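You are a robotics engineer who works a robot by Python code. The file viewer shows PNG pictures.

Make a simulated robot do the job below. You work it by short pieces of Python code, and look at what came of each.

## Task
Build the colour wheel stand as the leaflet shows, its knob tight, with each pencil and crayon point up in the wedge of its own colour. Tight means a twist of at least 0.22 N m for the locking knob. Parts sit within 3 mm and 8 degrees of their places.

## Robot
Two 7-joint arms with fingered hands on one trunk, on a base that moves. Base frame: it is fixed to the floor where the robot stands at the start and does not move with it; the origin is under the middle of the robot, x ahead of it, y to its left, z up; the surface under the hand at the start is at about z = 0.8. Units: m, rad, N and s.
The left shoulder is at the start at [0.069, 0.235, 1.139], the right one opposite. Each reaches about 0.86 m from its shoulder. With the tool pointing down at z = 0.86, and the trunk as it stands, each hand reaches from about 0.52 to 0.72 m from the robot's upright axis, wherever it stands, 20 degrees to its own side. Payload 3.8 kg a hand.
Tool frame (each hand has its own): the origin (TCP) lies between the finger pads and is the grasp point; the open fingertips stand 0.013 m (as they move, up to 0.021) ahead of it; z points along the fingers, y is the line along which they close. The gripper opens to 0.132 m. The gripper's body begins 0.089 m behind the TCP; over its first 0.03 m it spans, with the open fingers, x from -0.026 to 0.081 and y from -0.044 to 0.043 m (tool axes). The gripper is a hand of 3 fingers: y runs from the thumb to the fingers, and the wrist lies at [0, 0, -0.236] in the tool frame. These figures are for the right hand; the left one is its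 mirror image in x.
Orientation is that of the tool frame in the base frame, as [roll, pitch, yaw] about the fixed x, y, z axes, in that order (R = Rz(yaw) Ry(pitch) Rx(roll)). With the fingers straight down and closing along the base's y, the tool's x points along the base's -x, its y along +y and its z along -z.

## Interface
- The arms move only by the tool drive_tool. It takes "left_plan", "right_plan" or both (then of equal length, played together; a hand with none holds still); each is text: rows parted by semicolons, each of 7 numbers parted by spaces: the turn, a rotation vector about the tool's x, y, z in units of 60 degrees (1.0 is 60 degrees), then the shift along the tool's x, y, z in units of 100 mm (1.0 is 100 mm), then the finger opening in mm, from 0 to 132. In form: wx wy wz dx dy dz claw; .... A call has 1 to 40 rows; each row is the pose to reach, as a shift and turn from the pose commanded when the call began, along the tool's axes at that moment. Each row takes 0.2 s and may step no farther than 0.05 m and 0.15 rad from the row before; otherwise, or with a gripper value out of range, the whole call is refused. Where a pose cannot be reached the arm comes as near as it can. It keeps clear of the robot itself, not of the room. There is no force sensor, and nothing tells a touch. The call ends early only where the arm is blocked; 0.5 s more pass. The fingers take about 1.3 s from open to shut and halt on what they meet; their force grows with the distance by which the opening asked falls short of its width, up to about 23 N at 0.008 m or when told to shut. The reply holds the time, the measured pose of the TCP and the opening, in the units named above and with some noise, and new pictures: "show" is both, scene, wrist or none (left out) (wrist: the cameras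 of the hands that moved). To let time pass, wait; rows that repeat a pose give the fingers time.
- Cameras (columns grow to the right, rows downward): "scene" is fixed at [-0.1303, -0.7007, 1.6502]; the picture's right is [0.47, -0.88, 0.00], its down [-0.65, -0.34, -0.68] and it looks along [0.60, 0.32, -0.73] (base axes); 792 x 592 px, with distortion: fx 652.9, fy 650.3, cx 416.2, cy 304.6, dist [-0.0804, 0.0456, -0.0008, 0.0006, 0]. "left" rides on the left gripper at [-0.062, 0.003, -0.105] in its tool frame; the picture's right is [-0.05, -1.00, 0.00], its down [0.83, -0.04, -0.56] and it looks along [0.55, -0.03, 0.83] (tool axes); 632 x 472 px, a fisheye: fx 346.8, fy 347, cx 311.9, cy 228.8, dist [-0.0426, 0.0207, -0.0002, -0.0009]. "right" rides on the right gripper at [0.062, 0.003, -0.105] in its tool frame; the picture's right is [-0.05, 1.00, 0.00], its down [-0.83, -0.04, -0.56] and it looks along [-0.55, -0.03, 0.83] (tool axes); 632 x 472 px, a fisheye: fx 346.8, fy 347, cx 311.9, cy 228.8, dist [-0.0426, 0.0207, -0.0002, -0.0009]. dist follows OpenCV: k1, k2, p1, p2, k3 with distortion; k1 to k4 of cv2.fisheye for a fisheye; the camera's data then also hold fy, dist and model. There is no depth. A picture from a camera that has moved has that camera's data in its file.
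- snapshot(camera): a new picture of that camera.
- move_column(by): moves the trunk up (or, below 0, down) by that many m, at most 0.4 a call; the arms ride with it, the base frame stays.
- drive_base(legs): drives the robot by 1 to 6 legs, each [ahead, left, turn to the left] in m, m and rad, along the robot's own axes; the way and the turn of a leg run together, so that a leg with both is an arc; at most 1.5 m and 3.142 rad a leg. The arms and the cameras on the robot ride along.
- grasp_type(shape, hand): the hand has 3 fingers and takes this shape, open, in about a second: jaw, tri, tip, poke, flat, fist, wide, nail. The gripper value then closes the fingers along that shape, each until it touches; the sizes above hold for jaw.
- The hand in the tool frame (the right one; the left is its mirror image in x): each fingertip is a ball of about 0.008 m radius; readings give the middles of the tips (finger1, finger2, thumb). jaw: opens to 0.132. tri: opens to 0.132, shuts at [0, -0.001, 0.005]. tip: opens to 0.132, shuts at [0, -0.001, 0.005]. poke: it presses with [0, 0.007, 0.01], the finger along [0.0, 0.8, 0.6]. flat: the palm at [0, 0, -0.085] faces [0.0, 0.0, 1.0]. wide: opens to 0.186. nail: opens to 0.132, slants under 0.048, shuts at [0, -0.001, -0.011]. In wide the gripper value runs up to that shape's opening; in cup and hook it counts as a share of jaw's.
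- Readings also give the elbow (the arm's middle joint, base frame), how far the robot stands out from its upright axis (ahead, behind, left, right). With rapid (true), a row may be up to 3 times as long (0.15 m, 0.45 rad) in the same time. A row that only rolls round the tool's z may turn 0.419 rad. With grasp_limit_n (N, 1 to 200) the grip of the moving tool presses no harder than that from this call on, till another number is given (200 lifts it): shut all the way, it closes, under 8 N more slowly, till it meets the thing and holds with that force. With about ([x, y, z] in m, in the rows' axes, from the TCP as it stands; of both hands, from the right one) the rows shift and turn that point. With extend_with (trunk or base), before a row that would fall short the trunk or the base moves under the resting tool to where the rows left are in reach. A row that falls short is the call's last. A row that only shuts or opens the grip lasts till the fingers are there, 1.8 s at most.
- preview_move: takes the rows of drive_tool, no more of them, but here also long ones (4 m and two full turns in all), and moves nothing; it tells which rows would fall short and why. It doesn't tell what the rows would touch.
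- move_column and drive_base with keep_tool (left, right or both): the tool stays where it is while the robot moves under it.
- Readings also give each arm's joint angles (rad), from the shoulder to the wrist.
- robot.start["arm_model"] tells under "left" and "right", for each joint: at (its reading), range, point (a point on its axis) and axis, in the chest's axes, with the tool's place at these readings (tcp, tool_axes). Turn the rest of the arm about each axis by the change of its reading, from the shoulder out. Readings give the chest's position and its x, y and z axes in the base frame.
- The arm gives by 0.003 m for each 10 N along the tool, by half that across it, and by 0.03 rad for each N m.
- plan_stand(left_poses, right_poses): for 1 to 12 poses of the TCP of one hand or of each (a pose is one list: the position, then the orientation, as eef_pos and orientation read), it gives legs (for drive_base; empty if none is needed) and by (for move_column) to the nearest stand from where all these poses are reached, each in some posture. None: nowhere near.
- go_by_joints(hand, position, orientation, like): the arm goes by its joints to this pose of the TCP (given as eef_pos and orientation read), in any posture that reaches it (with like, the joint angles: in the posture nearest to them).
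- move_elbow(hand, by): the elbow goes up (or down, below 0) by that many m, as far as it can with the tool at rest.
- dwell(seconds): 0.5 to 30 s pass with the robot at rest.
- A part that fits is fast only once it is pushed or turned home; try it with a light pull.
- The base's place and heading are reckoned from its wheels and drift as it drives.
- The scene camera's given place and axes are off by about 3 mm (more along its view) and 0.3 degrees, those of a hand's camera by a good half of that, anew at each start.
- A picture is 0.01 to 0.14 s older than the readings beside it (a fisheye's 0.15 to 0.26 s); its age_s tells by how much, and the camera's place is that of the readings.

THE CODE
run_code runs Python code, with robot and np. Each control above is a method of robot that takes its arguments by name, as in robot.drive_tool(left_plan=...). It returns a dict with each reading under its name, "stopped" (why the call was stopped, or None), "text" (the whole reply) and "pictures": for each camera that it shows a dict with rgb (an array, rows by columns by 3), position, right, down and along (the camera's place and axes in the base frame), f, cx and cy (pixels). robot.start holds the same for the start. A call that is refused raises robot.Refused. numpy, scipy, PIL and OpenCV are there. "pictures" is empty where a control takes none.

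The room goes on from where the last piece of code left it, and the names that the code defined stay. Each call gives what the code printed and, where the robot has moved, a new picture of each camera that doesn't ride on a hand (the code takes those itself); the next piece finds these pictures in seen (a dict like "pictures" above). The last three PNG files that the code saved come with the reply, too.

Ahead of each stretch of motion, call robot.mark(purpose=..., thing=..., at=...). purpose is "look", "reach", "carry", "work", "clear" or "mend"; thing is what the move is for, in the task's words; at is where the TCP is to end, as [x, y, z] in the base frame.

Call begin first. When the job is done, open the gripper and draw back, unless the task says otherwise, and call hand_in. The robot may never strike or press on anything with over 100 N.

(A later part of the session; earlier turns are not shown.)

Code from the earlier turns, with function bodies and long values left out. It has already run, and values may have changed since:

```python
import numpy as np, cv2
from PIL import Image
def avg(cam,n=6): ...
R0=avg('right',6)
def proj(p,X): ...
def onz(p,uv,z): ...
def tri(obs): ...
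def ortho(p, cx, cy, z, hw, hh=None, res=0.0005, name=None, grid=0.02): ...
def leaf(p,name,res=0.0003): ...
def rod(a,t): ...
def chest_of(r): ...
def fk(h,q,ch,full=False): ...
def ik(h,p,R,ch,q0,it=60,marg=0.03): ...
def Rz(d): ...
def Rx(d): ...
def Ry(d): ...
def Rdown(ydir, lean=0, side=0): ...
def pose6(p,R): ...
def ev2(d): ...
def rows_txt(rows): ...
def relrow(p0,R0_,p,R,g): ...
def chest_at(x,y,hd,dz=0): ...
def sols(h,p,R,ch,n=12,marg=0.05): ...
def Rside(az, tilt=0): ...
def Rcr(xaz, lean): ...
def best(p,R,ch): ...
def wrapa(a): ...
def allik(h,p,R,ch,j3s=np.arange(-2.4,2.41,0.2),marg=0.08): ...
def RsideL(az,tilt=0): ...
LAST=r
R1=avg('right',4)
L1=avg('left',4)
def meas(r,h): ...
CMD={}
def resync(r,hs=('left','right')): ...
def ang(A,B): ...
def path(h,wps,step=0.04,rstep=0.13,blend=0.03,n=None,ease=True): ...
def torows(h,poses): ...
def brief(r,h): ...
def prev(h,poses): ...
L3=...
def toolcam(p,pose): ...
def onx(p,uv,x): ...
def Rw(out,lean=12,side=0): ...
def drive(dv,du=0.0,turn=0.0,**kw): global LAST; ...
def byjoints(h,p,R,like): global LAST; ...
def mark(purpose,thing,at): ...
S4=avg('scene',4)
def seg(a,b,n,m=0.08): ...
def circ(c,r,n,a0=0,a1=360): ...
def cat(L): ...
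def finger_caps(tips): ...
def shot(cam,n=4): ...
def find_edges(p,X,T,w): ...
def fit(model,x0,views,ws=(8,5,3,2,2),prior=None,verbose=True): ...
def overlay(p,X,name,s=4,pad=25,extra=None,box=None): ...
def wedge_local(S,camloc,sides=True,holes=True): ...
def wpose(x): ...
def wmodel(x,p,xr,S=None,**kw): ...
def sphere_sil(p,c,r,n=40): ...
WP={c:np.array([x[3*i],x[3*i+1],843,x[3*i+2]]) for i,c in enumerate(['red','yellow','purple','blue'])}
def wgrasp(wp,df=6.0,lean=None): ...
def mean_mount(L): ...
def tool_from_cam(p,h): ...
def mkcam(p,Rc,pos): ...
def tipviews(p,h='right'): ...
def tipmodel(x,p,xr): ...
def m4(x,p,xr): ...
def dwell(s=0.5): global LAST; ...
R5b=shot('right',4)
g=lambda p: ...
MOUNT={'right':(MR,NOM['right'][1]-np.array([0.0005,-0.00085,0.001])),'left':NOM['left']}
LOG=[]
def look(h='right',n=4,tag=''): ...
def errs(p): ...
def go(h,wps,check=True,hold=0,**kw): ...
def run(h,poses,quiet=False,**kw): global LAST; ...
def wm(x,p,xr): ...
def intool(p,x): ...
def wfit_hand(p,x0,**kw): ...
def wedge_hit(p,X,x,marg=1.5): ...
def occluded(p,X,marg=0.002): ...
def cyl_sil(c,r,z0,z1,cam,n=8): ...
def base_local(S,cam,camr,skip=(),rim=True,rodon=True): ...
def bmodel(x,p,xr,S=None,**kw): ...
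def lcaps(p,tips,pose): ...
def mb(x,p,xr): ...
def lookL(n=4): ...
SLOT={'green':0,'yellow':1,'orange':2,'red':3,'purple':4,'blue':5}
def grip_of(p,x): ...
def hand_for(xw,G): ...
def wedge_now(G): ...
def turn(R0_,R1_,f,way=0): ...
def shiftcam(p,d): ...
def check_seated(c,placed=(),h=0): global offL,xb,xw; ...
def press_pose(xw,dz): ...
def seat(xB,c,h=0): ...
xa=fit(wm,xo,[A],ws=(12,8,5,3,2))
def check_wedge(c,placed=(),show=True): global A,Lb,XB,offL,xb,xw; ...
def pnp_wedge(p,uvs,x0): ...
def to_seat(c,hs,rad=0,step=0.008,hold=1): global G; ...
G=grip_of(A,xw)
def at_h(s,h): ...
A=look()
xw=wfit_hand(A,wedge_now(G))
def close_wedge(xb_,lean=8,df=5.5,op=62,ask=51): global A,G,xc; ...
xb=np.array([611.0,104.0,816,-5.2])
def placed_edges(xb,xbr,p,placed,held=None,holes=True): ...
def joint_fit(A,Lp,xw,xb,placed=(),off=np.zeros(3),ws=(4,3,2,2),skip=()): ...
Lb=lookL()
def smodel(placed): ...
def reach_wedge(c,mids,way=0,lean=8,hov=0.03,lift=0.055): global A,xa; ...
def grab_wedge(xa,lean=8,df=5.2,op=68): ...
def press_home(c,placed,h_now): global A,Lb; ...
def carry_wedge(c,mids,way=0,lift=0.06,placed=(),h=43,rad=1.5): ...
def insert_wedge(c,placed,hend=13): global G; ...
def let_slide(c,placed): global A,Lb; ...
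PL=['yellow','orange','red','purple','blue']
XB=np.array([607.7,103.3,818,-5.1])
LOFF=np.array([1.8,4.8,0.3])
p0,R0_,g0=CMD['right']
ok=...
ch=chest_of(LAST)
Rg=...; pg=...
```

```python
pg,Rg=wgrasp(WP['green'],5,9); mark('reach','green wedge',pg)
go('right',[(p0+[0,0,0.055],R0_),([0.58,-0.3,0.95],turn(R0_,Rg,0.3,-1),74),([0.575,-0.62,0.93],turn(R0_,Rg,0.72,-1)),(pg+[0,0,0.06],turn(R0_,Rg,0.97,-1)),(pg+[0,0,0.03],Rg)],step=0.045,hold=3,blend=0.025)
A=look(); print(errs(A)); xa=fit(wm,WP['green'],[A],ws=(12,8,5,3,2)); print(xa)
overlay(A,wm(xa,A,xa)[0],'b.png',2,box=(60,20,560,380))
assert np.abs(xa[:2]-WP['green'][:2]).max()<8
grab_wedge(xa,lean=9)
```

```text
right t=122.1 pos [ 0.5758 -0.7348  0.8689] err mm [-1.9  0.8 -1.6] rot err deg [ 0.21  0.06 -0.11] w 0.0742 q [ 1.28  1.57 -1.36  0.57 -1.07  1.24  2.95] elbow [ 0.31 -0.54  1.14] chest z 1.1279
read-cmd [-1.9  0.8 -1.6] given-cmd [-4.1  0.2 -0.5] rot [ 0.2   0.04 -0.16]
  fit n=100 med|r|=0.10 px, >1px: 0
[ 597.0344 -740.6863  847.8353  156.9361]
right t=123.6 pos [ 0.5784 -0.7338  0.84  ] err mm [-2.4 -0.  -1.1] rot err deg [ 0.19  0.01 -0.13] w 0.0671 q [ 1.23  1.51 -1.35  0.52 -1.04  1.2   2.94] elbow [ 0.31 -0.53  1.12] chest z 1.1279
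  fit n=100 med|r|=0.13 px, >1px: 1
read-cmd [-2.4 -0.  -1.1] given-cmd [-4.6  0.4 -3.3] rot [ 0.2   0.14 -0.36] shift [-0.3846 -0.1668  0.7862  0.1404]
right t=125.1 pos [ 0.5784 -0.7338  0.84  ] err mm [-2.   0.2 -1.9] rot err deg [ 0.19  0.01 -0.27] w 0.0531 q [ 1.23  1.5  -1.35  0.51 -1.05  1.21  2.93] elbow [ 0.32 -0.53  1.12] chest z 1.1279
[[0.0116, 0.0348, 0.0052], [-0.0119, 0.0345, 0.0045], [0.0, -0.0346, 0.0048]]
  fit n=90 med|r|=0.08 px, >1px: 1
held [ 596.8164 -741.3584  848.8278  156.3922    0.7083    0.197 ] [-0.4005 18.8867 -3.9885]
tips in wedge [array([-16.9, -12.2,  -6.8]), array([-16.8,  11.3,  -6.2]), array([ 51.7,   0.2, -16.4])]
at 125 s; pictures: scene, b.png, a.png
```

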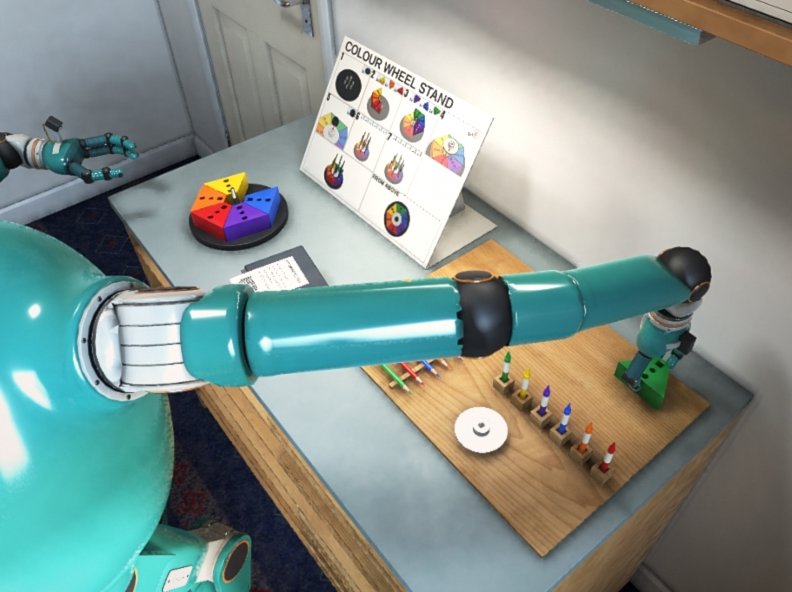

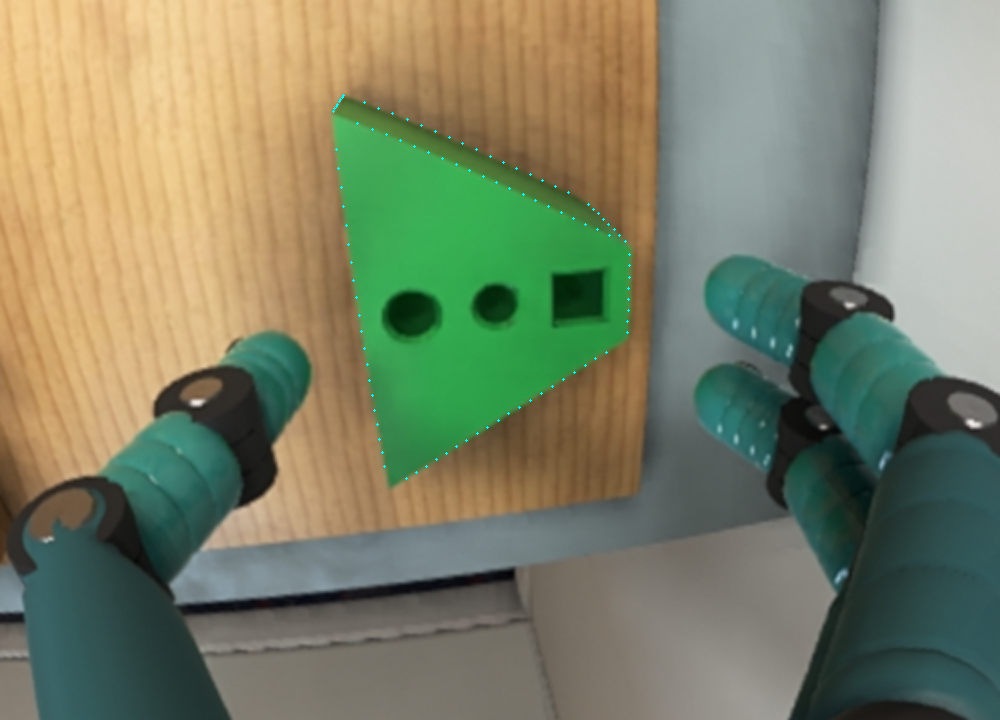

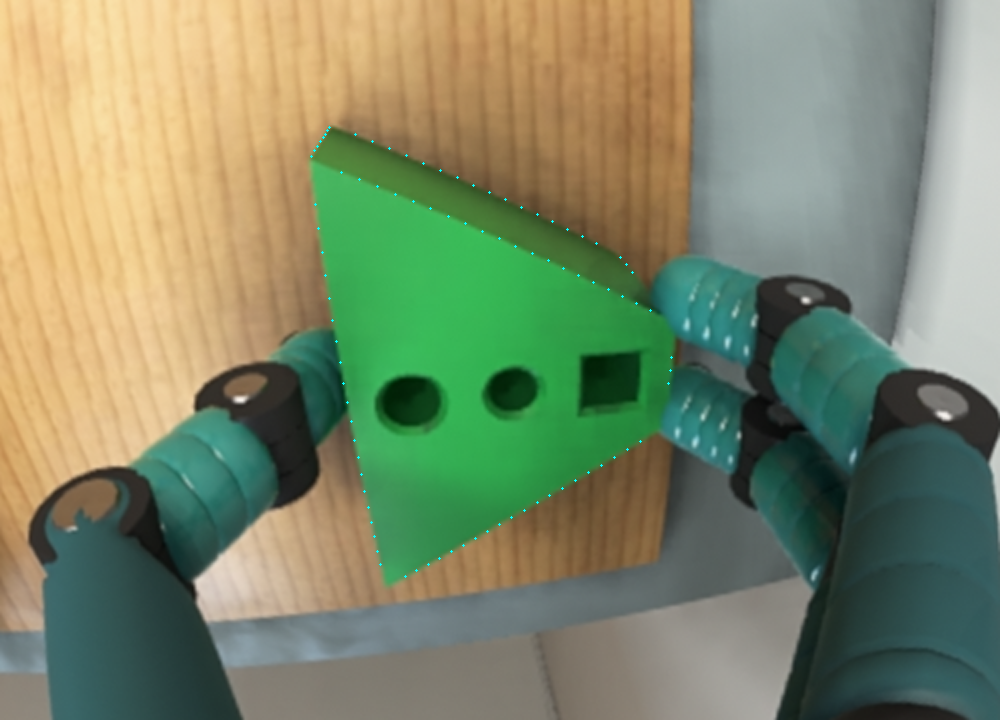

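```python
s=seat(XB,'green',43); ph,Rh=hand_for(s,G); p0,R0_,g0=CMD['right']
mark('carry','green wedge',hand_for(seat(XB,'green',14),G)[0])
go('right',[(p0+[0,0,0.04],R0_),([0.578,-0.66,0.925],turn(R0_,Rh,0.17,1)),([0.56,-0.4,0.955],turn(R0_,Rh,0.55,1)),([0.565,-0.10,0.955],turn(R0_,Rh,0.92,1))],step=0.045,rstep=0.143,blend=0.02)
Lold=lookL(); drive(0.10,0.002,keep_tool='left'); print(LAST['right_fingertips'],CMD['right'][0],CMD['right'][2])
Lb=lookL()
xl0=fit(smodel(PL),XB+np.r_[LOFF,0],[Lold],ws=(6,4,2,2)); xl1=fit(smodel(PL),xl0,[Lb],ws=(12,8,6,4,2,2)); print(xl0,xl1)
XB[:3]+=(xl1-xl0)[:3]*[1,1,0.5]
carry_wedge('green',[],lift=0,placed=PL); print(LAST['right_fingertips'])
```

```text
right t=130.5 pos [ 0.5648 -0.0991  0.9562] err mm [-0.2  0.9  1.2] rot err deg [ 0.07 -0.03 -0.23] w 0.0531 q [ 1.8   0.96 -1.17  1.55 -1.36  1.68  1.51] elbow [ 0.44 -0.37  1.16] chest z 1.1282
base [0.0756, 0.0532, 0.141] stopped None
[[0.0116, 0.0348, 0.0052], [-0.0119, 0.0345, 0.0045], [0.0, -0.0346, 0.0048]] [ 0.6046 -0.0082  0.9563] 51.0
  fit n=274 med|r|=0.21 px, >1px: 36
  fit n=271 med|r|=0.24 px, >1px: 36
[608.0142 107.9665 815.9144  -5.2064] [607.7721 107.2391 818.0891  -5.1966]
right t=134.9 pos [0.6577 0.0991 0.891 ] err mm [-0.8  1.3 -0.4] rot err deg [-0.02 -0.01  0.16] w 0.0538 q [ 1.84  0.51 -1.26  0.96 -1.48  1.64  1.06] elbow [ 0.5  -0.14  1.13] chest z 1.1257
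read-cmd [-0.8  1.3 -0.4] given-cmd [-2.8  0.9 -1.1] rot [ 0.01 -0.04  0.17]
  fit n=514 med|r|=0.22 px, >1px: 64
wedge [640.5074 100.1602 897.6999  -5.4119   0.4773  -0.2047] base(true) [608.2211 103.7004 818.1722  -5.3643] offL [-0.2168  4.707  -1.6826]
wedge - seat [-2.0131  0.2939 42.3878 -0.0475] slip [-0.5361 -0.0947  0.3758]
[[0.0116, 0.0348, 0.0052], [-0.0119, 0.0345, 0.0045], [0.0, -0.0346, 0.0048]]
at 135 s; pictures: scene, a.png
```

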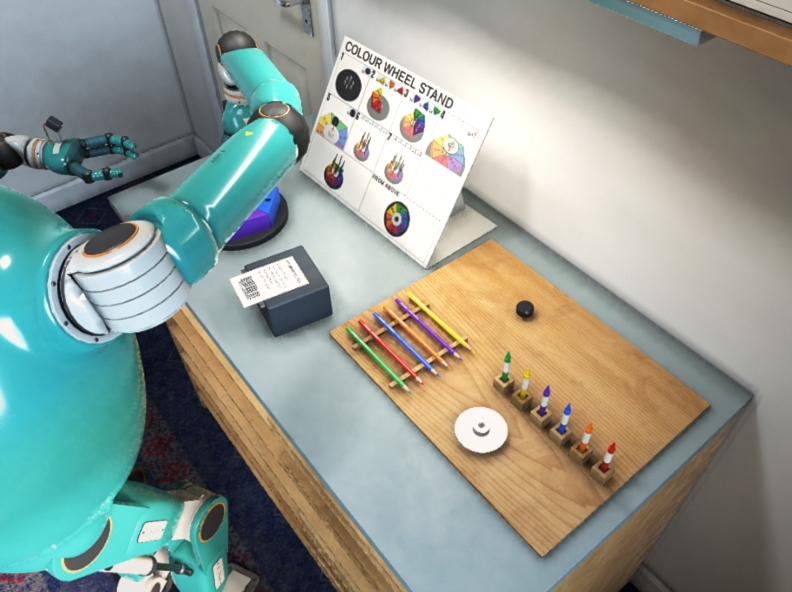

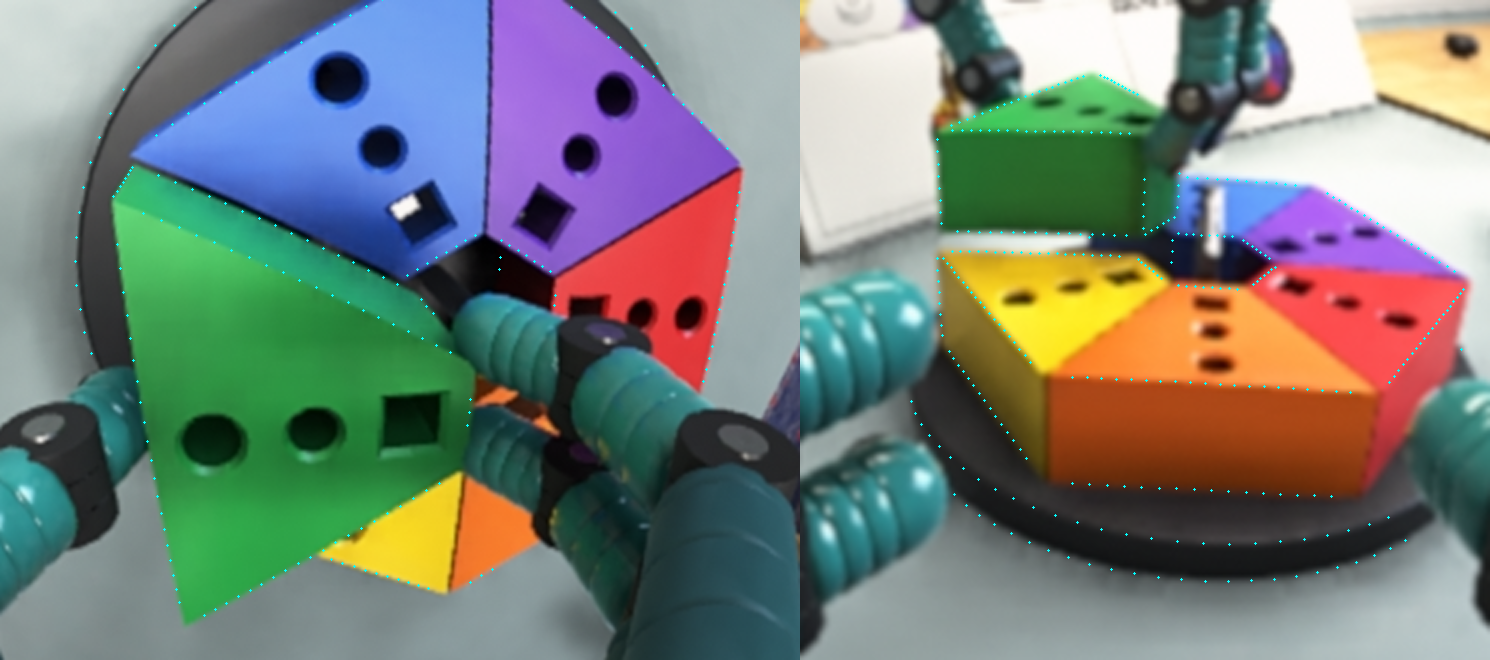

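```python
to_seat('green',[(40,3),(33,3),(25,0.6)],step=0.007,hold=2)
check_wedge('green',PL); d=xw[:3]-seat(xb,'green')[:3]
if d[2]<29 and np.hypot(*d[:2])<3:
    to_seat('green',[(22,0),(13,0)],step=0.004,hold=2); check_wedge('green',PL); d=xw[:3]-seat(xb,'green')[:3]
    if d[2]<17.5: let_slide('green',PL)
```

```text
right t=136.4 pos [0.6614 0.0966 0.8729] err mm [ 0.3 -0.9 -1.3] rot err deg [ 0.01 -0.04  0.06] w 0.0538 q [ 1.82  0.5  -1.27  0.95 -1.5   1.61  1.04] elbow [ 0.5  -0.13  1.12] chest z 1.1257
read-cmd [ 0.3 -0.9 -1.3] given-cmd [ 0.5  0.1 -1.1] rot [-0.03 -0.02  0.05]
  fit n=488 med|r|=0.25 px, >1px: 53
wedge [643.0899  99.946  879.9989  -5.4071  -0.494    0.3627] base(true) [610.2043 103.5732 817.9426  -5.3222] offL [-2.3754  4.9065 -1.0995]
wedge - seat [ 1.9602 -0.5671 24.9288 -0.0849] slip [-0.1332 -0.0048  0.3155]
right t=137.9 pos [0.66   0.0978 0.8644] err mm [ 0.9 -0.3  2.3] rot err deg [ 0.19  0.01 -0.14] w 0.0537 q [ 1.81  0.49 -1.27  0.93 -1.5   1.6   1.04] elbow [ 0.5  -0.13  1.11] chest z 1.1257
read-cmd [ 0.9 -0.3  2.3] given-cmd [-0.3  0.9  2.2] rot [ 0.18  0.09 -0.27]
  fit n=436 med|r|=0.20 px, >1px: 50
wedge [641.4211 100.5867 868.2748  -5.0962   0.4752  -1.7748] base(true) [609.4573 103.0849 819.1271  -5.0266] offL [-1.5469  5.2689 -2.5906]
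wedge - seat [ 0.2215  1.1719 15.3638 -0.0695] slip [-0.094  -0.2524 -0.2444]
right t=139.6 pos [0.659  0.0987 0.8616] err mm [-0.1  0.6 -0.5] rot err deg [ 0.18 -0.1  -0.14] w 0.0601 q [ 1.8   0.49 -1.27  0.94 -1.5   1.6   1.04] elbow [ 0.5  -0.13  1.11] chest z 1.1256
  fit n=409 med|r|=0.21 px, >1px: 56
wedge [641.2164  96.8202 857.0994  -4.0132   3.4879   3.236 ] base [609.6398 101.924  817.5981  -5.2285] offL [-1.8133  6.8968 -0.5892]
wedge - seat [ 0.1081 -2.2241  3.5013  1.2154]
at 140 s; pictures: scene, a.png
```

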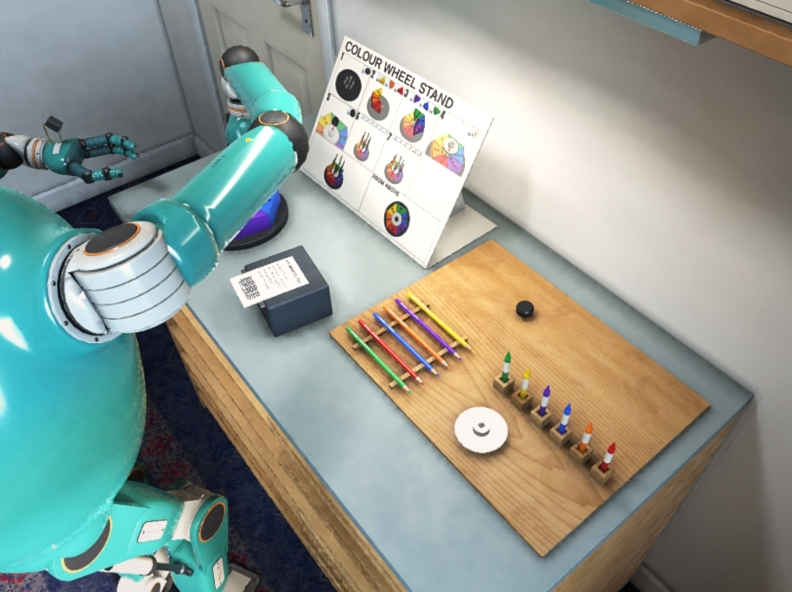

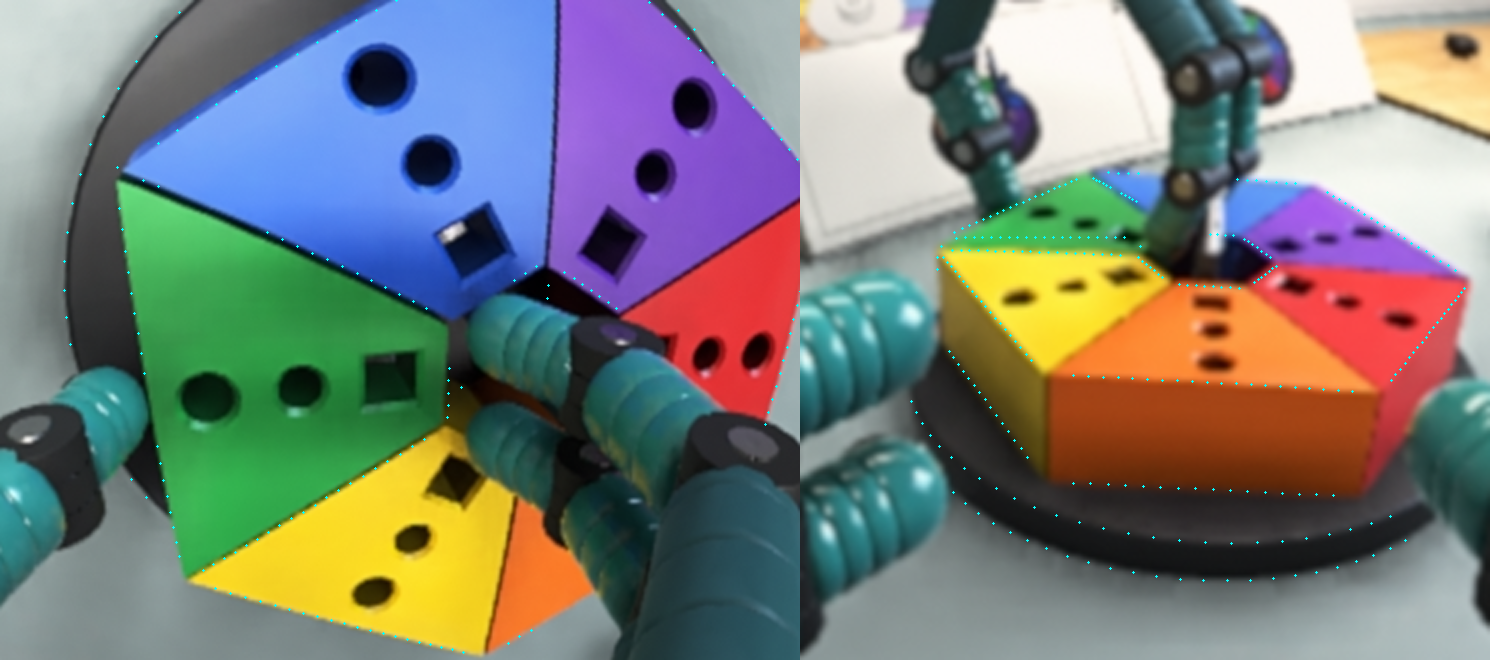

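```python
for i,p in enumerate(LOG): 
    if p['tool'][0][1]<-0.3: print(i,p['tool'][0].round(3),end=' | ')
def truecam(p):
    M,m=MOUNT['right']; P_,R_=p['given']; q=mkcam(p,R_@M,P_+R_@m); q.pop('wedges',None); return q
def around(p,X,half,s):
    u,v=proj(p,np.array(X)).astype(int); im=cv2.copyMakeBorder(p['rgb'],100,100,100,100,cv2.BORDER_CONSTANT)
    return cv2.resize(im[v+100-half:v+100+half,u+100-half:u+100+half],(s,s),interpolation=cv2.INTER_CUBIC)
capX=[0.371,-0.541,0.822]; knobX=[0.627,-0.508,0.822]
io=[i for i,p in enumerate(LOG) if p['tool'][0][0]<0.4]
ims=[around(truecam(LOG[io[0]]),capX,60,420),around(truecam(LOG[io[1]]),capX,70,420),around(R1,capX,40,420),around(L3,capX,22,420),around(L1,capX,30,420),around(S4,capX,35,420)]
Image.fromarray(np.vstack([np.hstack(ims[:3]),np.hstack(ims[3:])])).save('a.png')
ims=[around(truecam(LOG[1]),knobX,40,420),around(R5b,knobX,36,420),around(truecam(LOG[io[0]]),knobX,22,420),around(Lb,knobX,14,420),around(R0,knobX,16,420),around(S4,knobX,16,420)]
Image.fromarray(np.vstack([np.hstack(ims[:3]),np.hstack(ims[3:])])).save('b.png')
```

```text
0 [ 0.701 -0.439  0.871] | 1 [ 0.707 -0.441  0.84 ] | 2 [ 0.705 -0.441  0.839] | 8 [ 0.333 -0.66   0.894] | 9 [ 0.333 -0.661  0.843] | 10 [ 0.332 -0.659  0.843] | 20 [ 0.622 -0.406  0.876] | 21 [ 0.621 -0.403  0.84 ] | 22 [ 0.621 -0.405  0.839] | 28 [ 0.559 -0.55   0.871] | 29 [ 0.56  -0.551  0.842] | 30 [ 0.56  -0.551  0.842] | 35 [ 0.641 -0.585  0.871] | 36 [ 0.643 -0.584  0.843] | 37 [ 0.643 -0.586  0.842] | 41 [ 0.578 -0.736  0.871] | 42 [ 0.581 -0.734  0.841] | 43 [ 0.58  -0.734  0.842] |
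at 140 s; pictures: a.png, b.png
```

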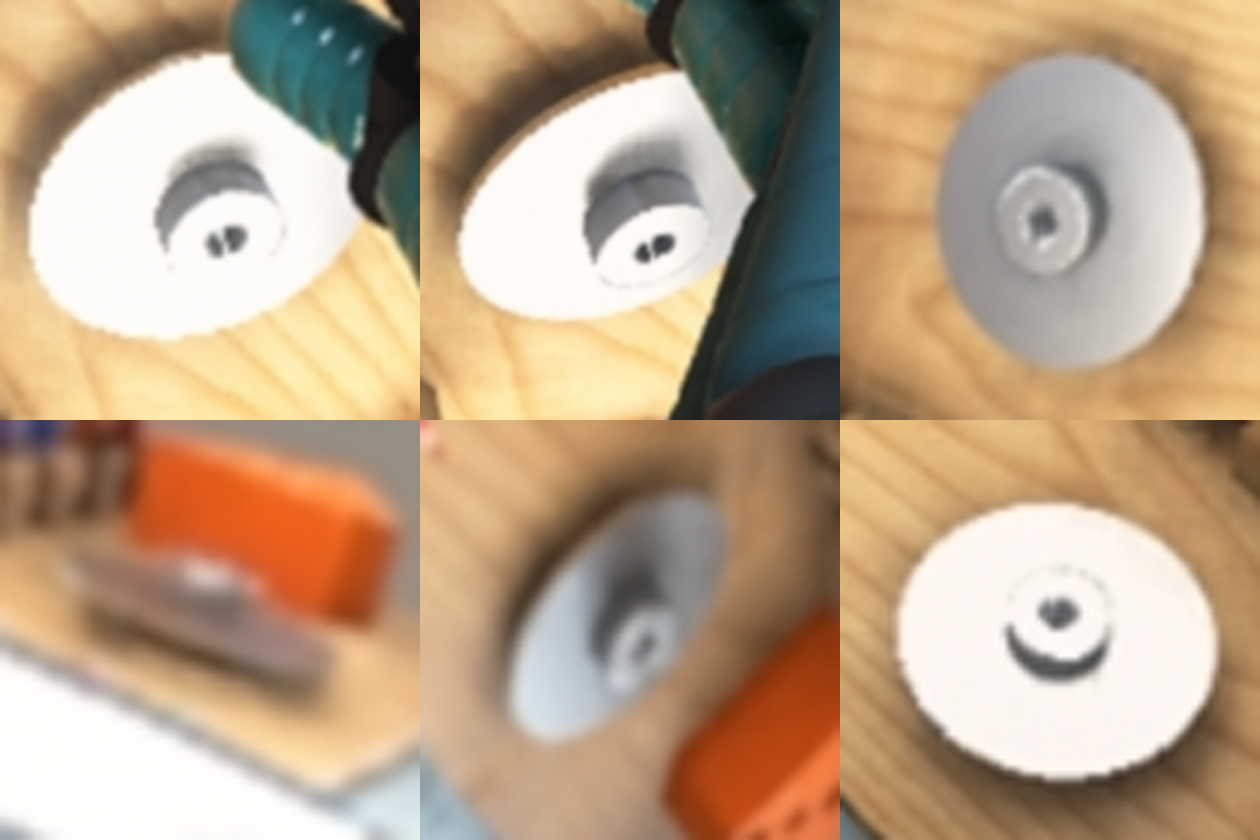

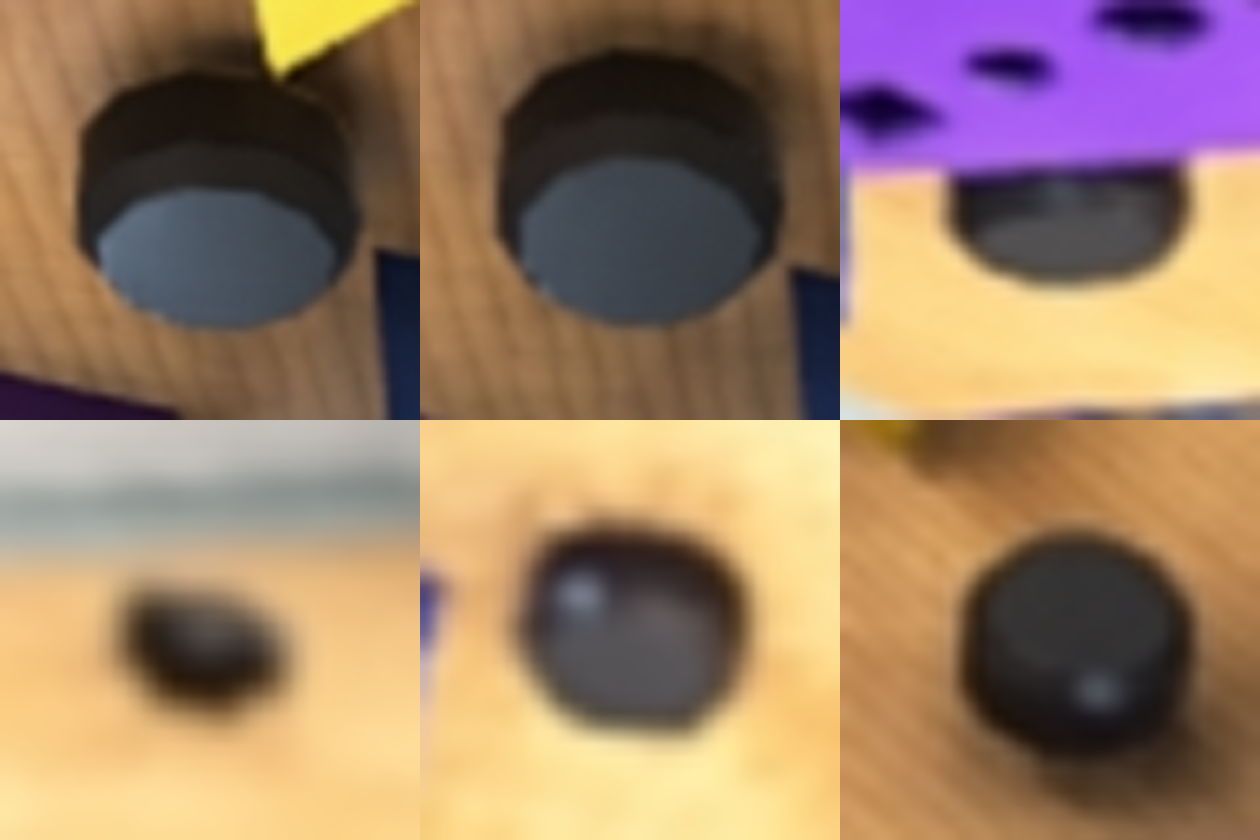

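```python
def arc_facing(c,r,z,cam,near=True,n=14,half=70):
    a=np.degrees(np.arctan2(cam[1]-c[1],cam[0]-c[0]))+(0 if near else 180); return circ([c[0],c[1],z],r,n,a-half,a+half)
def capm(x,p,xr,boss=True):
    # x: cx,cy,z disc top,R,boss r,boss h,hole r, disc thickness
    cam=p['position']*1000; c=x[:2]
    L=[circ([c[0],c[1],x[2]],x[3],50,*(np.degrees(np.arctan2(cam[1]-xr[1],cam[0]-xr[0]))+np.array([60,300]))),arc_facing(c,x[3],x[2]-x[7],cam,half=60)]
    if boss: L+=[arc_facing(c,x[4],x[2],cam,half=60),arc_facing(c,x[4],x[2]+x[5],cam,half=70),circ([c[0],c[1],x[2]+x[5]],x[6],10)]
    X,T=cat(L); return X/1000,T
vs=[truecam(LOG[8]),truecam(LOG[9]),truecam(LOG[10])]
xcap=fit(capm,[372,-541,822,38.5,11.5,11,3.8,3],vs+[R1],ws=(6,4,3,2,2)); print(xcap)
print(fit(capm,xcap,vs,ws=(3,2,2)))
ims=[cv2.resize(overlay(v,capm(xcap,v,xcap)[0],None,4,8),(500,420)) for v in (vs[0],vs[1],R1)]
Image.fromarray(np.hstack(ims)).save('a.png')
def poly(c,r,z,a0,n=12): 
    a=np.radians(a0+np.arange(n+1)*360/n); return np.c_[c[0]+r*np.cos(a),c[1]+r*np.sin(a),np.full(n+1,z)]
KS=np.array([15.3,12.8,3.0,13.0]) # corner radius, top radius, chamfer height, head height
def knob_local(S,camr):
    R_,rt,hc,H=S; L=[]; top=poly((0,0),rt,0,0); sh=poly((0,0),R_,-hc,0); bot=poly((0,0),R_,-H,0)
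    vs_,vc=[],[]
    for i in range(12):
        a=np.radians(15+30*i); n=np.array([np.cos(a),np.sin(a),0]); v=camr-(sh[i]+sh[i+1])/2; v/=np.linalg.norm(v)
        vs_.append(n@v>0.05); vc.append((n*3+[0,0,2.4])@v>0.1)
    for i in range(12):
        L.append(seg(top[i],top[i+1],3,0.2))
        if vs_[i]: L.append(seg(bot[i],bot[i+1],3,0.2))
        elif vc[i]: L.append(seg(sh[i],sh[i+1],3,0.2))
        if vs_[i]!=vs_[i-1]: L.append(seg(sh[i],bot[i],3,0.2))
    return cat(L)
def knobm(x,p,xr,S=None):
    t,R=wpose(x); tr,Rr=wpose(xr); X,T=knob_local(KS if S is None else S,Rr.T@(p['position']-tr)*1000); return t+X@R.T/1000,T@R.T
kv=[truecam(LOG[i]) for i in (0,1,20,21,22,35,36,37)]
print(tri([(kv[0],(249,306)),(kv[2],(375,273))]))
best=None
for a0 in (0,10,20):
    def km(x,p,xr): 
        i=[k for k,v in enumerate(kv) if v is p][0]; X,T=knobm(x[:4],p,xr[:4],S=x[4:8]); return X+x[8+3*i:11+3*i]/1000,T
    x=fit(km,np.r_[629,-507,832,a0,KS,np.zeros(24)],kv,ws=(8,5,3,2,2),prior=lambda x:x[8:]*1.0); print(x[:8])
    if a0==10: best=x
ims=[cv2.resize(overlay(v,km(best,v,best)[0],None,5,8),(380,380)) for v in (kv[0],kv[1],kv[3],kv[6])]
Image.fromarray(np.hstack(ims)).save('b.png')
```

```text
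fit n=219 med|r|=0.21 px, >1px: 37
[ 371.0684 -539.2947  820.6916   38.6895   13.3701    9.4523    3.6398   -0.0507]
  fit n=118 med|r|=0.29 px, >1px: 28
[ 366.9573 -546.1643  827.3607   37.3536   12.4205    9.7957    4.3775    0.5093]
(array([ 0.6269, -0.5097,  0.8215]), [array([-1.2, -4.9]), array([1.3, 4.7])])
  fit n=469 med|r|=0.15 px, >1px: 53
[ 628.1941 -506.4081  829.6095    6.8892   15.6709   12.8043    3.8101   13.8026]
Traceback (most recent call last):
  File "code64", line 38, in <module>
    x=fit(km,np.r_[629,-507,832,a0,KS,np.zeros(24)],kv,ws=(8,5,3,2,2),prior=lambda x:x[8:]*1.0); print(x[:8])
  File "code18", line 61, in fit
    s=least_squares(res2,x,diff_step=None,x_scale='jac',max_nfev=25); x=s.x
  File "code18", line 59, in res2
    r=res(x); c=max(0.4,w/6); r=np.sign(r)*c*np.sqrt(np.log1p((r/c)**2))
  File "code18", line 56, in res
    r=[(((proj(p,model(x,p,xr)[0])-e)*n).sum(1))[ok] for p,(e,n,ok) in zip(views,D)]
          ~~~~~~~~~~~~~~~~~~~~~~~~^~
ValueError: operands could not be broadcast together with shapes (66,2) (63,2)
at 140 s; pictures: a.png
```

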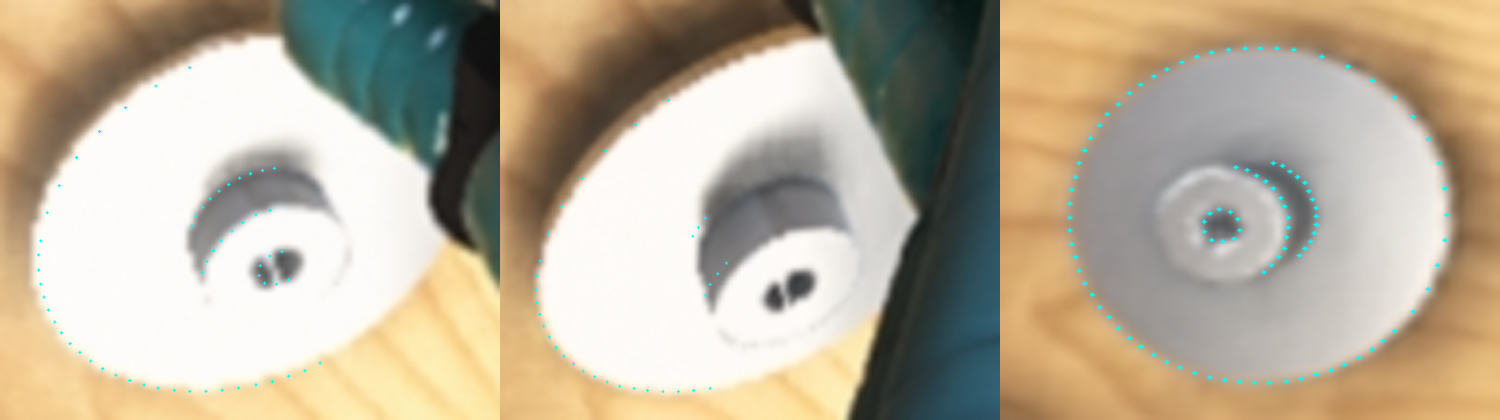

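```python
PL=list(SLOT); KS=np.array([15.67,12.8,3.8,13.8]); XK=np.array([628.2,-506.4,829.6,6.9]); XB=np.array([609.0,103.2,818.3,-5.15]); LOFF=np.array([-1.2,5,-1.5])
Rc=Rdown(215); pc=np.array([0.370,-0.541,0.835]); p0,R0_,g0=CMD['right']
mark('reach','white cap',pc)
go('right',[(p0+[0,0,0.055],R0_),([0.52,-0.15,0.95],turn(R0_,Rc,0.45),50),([0.40,-0.47,0.93],turn(R0_,Rc,0.95),44),(pc+[0,0,0.04],Rc,42)],step=0.045,hold=3,blend=0.025)
A=look(); print(errs(A)); CAPV=[A]
overlay(A,capm(xcap,A,xcap)[0],'a.png',2,box=(0,0,632,472));
```

```text
right t=144.1 pos [ 0.3704 -0.5401  0.8761] err mm [0.4 0.9 1.1] rot err deg [ 0.01 -0.02 -0.06] w 0.0426 q [ 1.4   2.38 -1.76  1.87 -1.16  0.97 -0.83] elbow [ 0.13 -0.46  1.27] chest z 1.1255
read-cmd [0.4 0.9 1.1] given-cmd [-0.9  0.5  1.2] rot [ 0.23  0.01 -0.12]
at 144 s; pictures: scene, a.png
```

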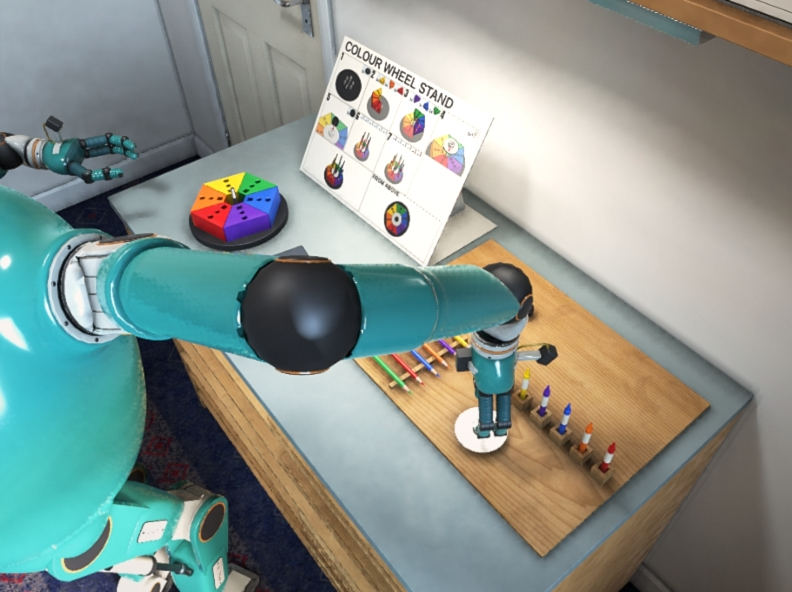

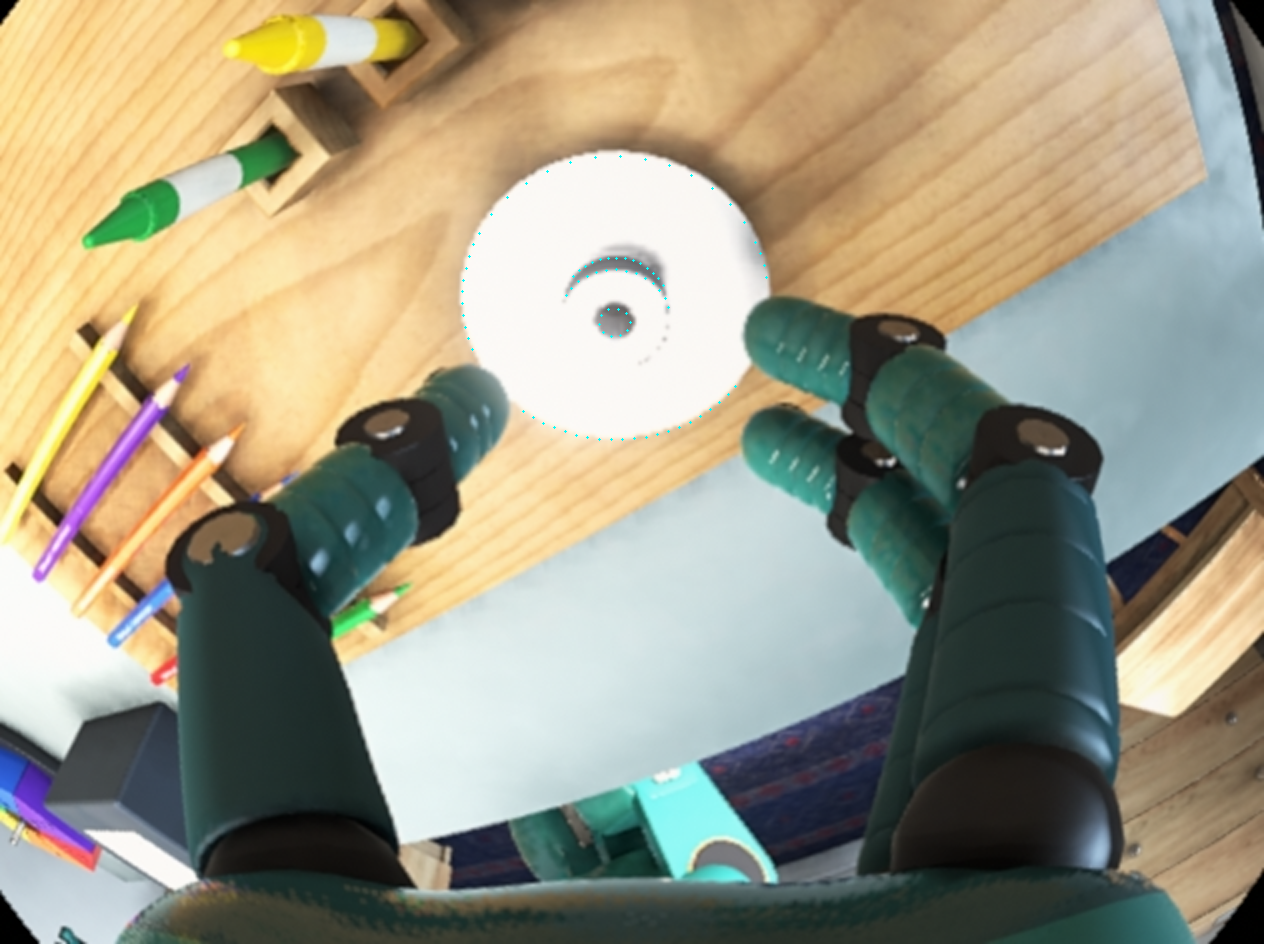

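```python
def capm(x,p,xr,S=None):
    S=CS if S is None else S; cam=p['position']*1000; c=x[:2]
    L=[circ([c[0],c[1],x[2]],S[0],60),arc_facing(c,S[1],x[2],cam,half=55),arc_facing(c,S[1],x[2]+S[2],cam,half=60),circ([c[0],c[1],x[2]+S[2]],S[3],12)]
    X,T=cat(L); return X/1000,T
vs=[truecam(A),truecam(LOG[8]),truecam(LOG[9]),R1,R0]
for v in vs[1:3]: v.pop('caps',None)
def cm(x,p,xr):
    i=[k for k,v in enumerate(vs) if v is p][0]; X,T=capm(x[:3],p,xr[:3],S=x[3:7]); return X+x[7+3*i:10+3*i]/1000,T
x=fit(cm,np.r_[371,-539.5,821.5,39,12.8,10,4.5,np.zeros(15)],vs,ws=(5,3,2,2),prior=lambda x:x[7:]*1.0); print(x)
CS=x[3:7].copy(); xcap=fit(capm,x[:3],[A],ws=(5,3,2)); print(xcap)
ims=[cv2.resize(overlay(v,cm(x,v,x)[0],None,4,8),(500,420)) for v in (vs[0],vs[2],R1)]
Image.fromarray(np.hstack(ims)).save('a.png')
```

```text
fit n=461 med|r|=0.19 px, >1px: 13
[ 370.5541 -539.8964  821.196    38.9608   12.8573   10.5027    4.1671    0.1852    0.3757    1.0461    0.287    -0.7166   -0.6935   -0.5573
    0.2947    0.2857    0.4814    0.786    -0.7635   -0.3964   -0.7395    0.1249]
  fit n=86 med|r|=0.18 px, >1px: 3
[ 371.6308 -540.2443  821.1806]
at 144 s; pictures: a.png
```

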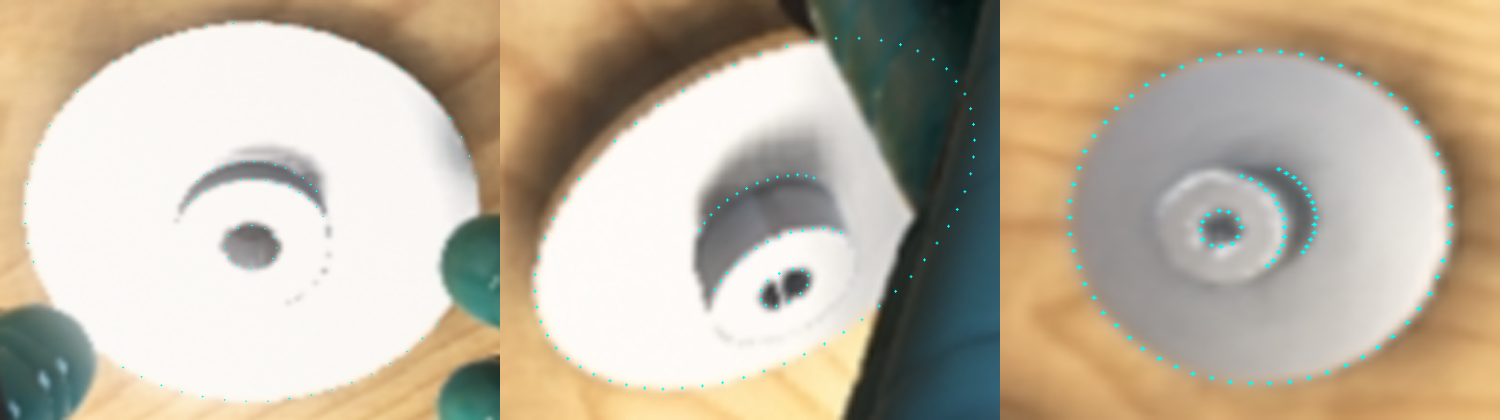

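```python
def capgrasp(x,R): return np.array([x[0],x[1],x[2]+13.6])/1000-R@np.array([0,0.002,0])
pg=capgrasp(xcap,Rc)
go('right',[(pg+[0,0,0.012],Rc,38),(pg+[0,0,0.001],Rc,36)],step=0.014,hold=3,blend=0.004)
B=look(); x2=fit(capm,xcap,[B],ws=(6,4,2,2)); print(errs(B),x2,x2-xcap)
overlay(B,capm(x2,B,x2)[0],'b.png',3,box=(170,50,470,310))
assert np.abs(x2-xcap).max()<5
pg=capgrasp(x2,Rc)
r=run('right',[(pg,Rc,30),(pg,Rc,17),(pg,Rc,17)]); print(r['right_fingertips'])
def capm6(x,p,xr):
    t,R=np.array(x[:3])/1000,Ry(x[3])@Rx(x[4]); q=dict(position=p['position']-xr[:3]/1000); X,T=capm(np.zeros(3),q,np.zeros(3)); return t+X@R.T,T@R.T
A=look(); xc=fit(capm6,np.r_[x2,0,0],[A],ws=(6,4,2,2),prior=lambda x:x[3:]*0.3); print(xc,A['tool'][1].T@(xc[:3]-A['tool'][0]*1000))
overlay(A,capm6(xc,A,xc)[0],'a.png',3,box=(170,50,470,310));
```

```text
right t=145.8 pos [ 0.3733 -0.5396  0.835 ] err mm [ 0.  -0.5 -0.8] rot err deg [ 0.01 -0.02 -0.12] w 0.0372 q [ 1.37  2.3  -1.84  1.85 -1.17  0.84 -0.82] elbow [ 0.16 -0.47  1.26] chest z 1.1255
  fit n=77 med|r|=0.21 px, >1px: 6
read-cmd [ 0.  -0.5 -0.8] given-cmd [-2.8 -1.  -1.6] rot [ 0.03  0.03 -0.03] [ 372.41   -539.4449  821.7481] [0.7792 0.7994 0.5675]
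right t=147.5 pos [ 0.375  -0.54    0.8337] err mm [ 1.  -1.7 -1.6] rot err deg [ 0.01 -0.02 -0.06] w 0.0187 q [ 1.37  2.29 -1.84  1.85 -1.17  0.84 -0.81] elbow [ 0.16 -0.47  1.26] chest z 1.1255
[[0.0121, 0.0152, 0.0045], [-0.0121, 0.0177, 0.0043], [0.0001, -0.017, 0.004]]
  fit n=64 med|r|=0.22 px, >1px: 6
[ 371.6767 -539.6147  822.5603   -1.0629    0.6479] [-0.2815  2.698  12.7878]
at 147 s; pictures: scene, b.png, a.png
```

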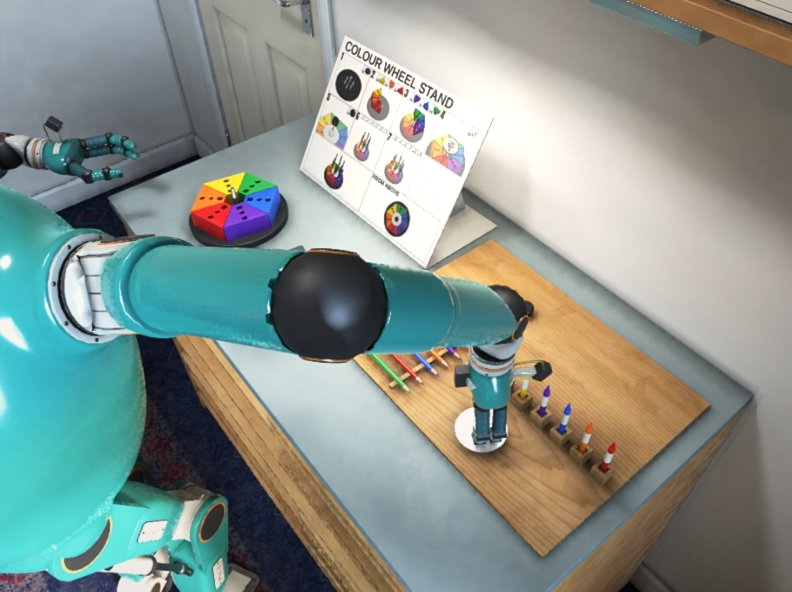

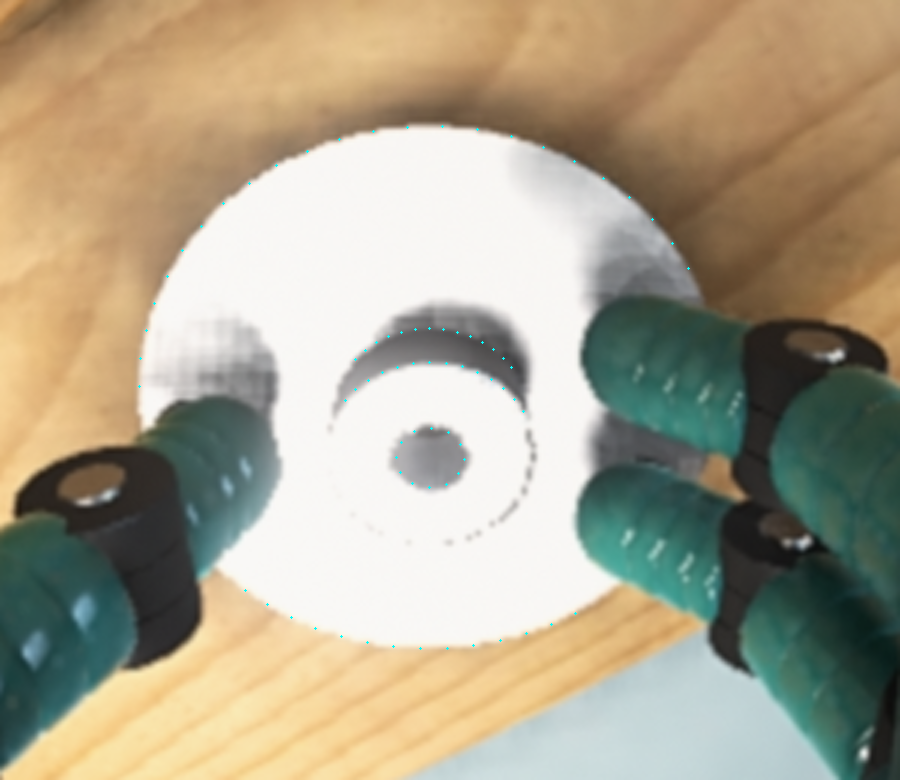

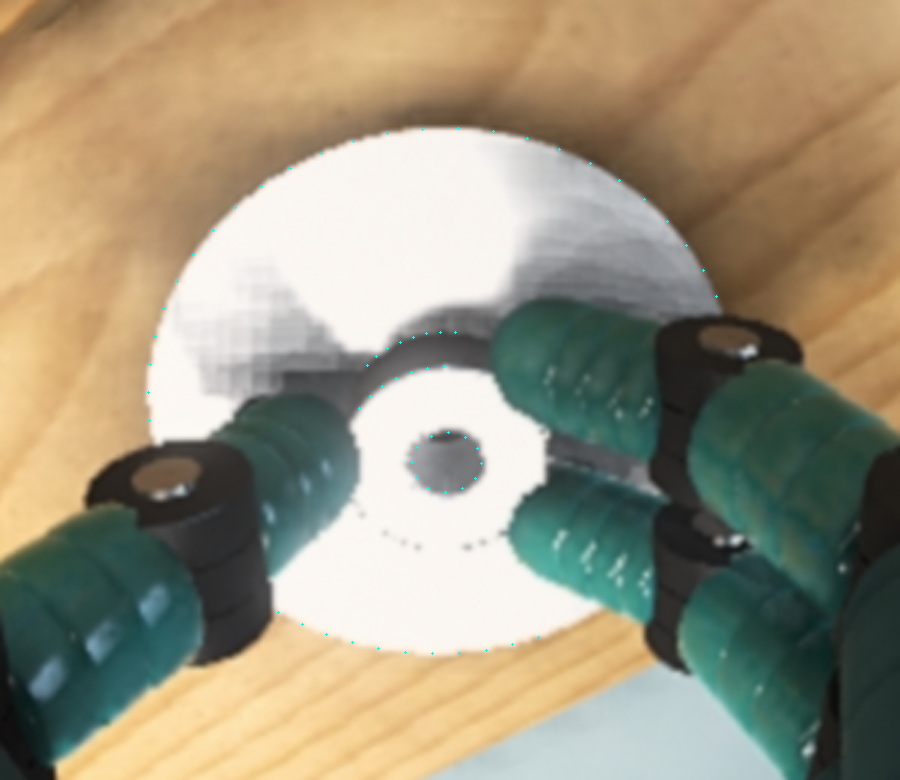

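```python
p0,R0_,_=CMD['right']; mark('carry','white cap',[0.609,0.103,0.873])
r=run('right',[(p0,R0_,13),(p0,R0_,13),(p0+[0,0,0.006],R0_,13),(p0+[0,0,0.016],R0_,13),(p0+[0,0,0.03],R0_,13),(p0+[0,0,0.03],R0_,13)]); print(r['right_fingertips'])
A=look(); xc=fit(capm6,xc+[0,0,30,0,0],[A],ws=(8,6,4,2,2),prior=lambda x:x[3:]*0.3); print(xc,A['tool'][1].T@(xc[:3]-A['tool'][0]*1000))
a=overlay(A,capm6(xc,A,xc)[0],None,2,box=(170,50,470,310)); S=avg('scene',3); Lb=lookL()
Image.fromarray(np.hstack([a,around(S,[0.371,-0.541,0.84],45,520),around(Lb,[0.371,-0.541,0.84],30,520)])).save('a.png')
```

```text
right t=149.1 pos [ 0.3737 -0.5382  0.8652] err mm [-0.3  0.1 -0.1] rot err deg [ 0.01 -0.02 -0.12] w 0.0183 q [ 1.41  2.35 -1.78  1.87 -1.17  0.95 -0.81] elbow [ 0.14 -0.46  1.26] chest z 1.1257
[[0.0122, 0.0155, 0.004], [-0.0121, 0.0177, 0.0043], [0.0004, -0.0162, 0.0026]]
  fit n=64 med|r|=0.19 px, >1px: 8
[ 371.5182 -539.6991  852.4331   -0.9102    0.9671] [-0.3033  2.8763 12.915 ]
at 149 s; pictures: scene, a.png
```

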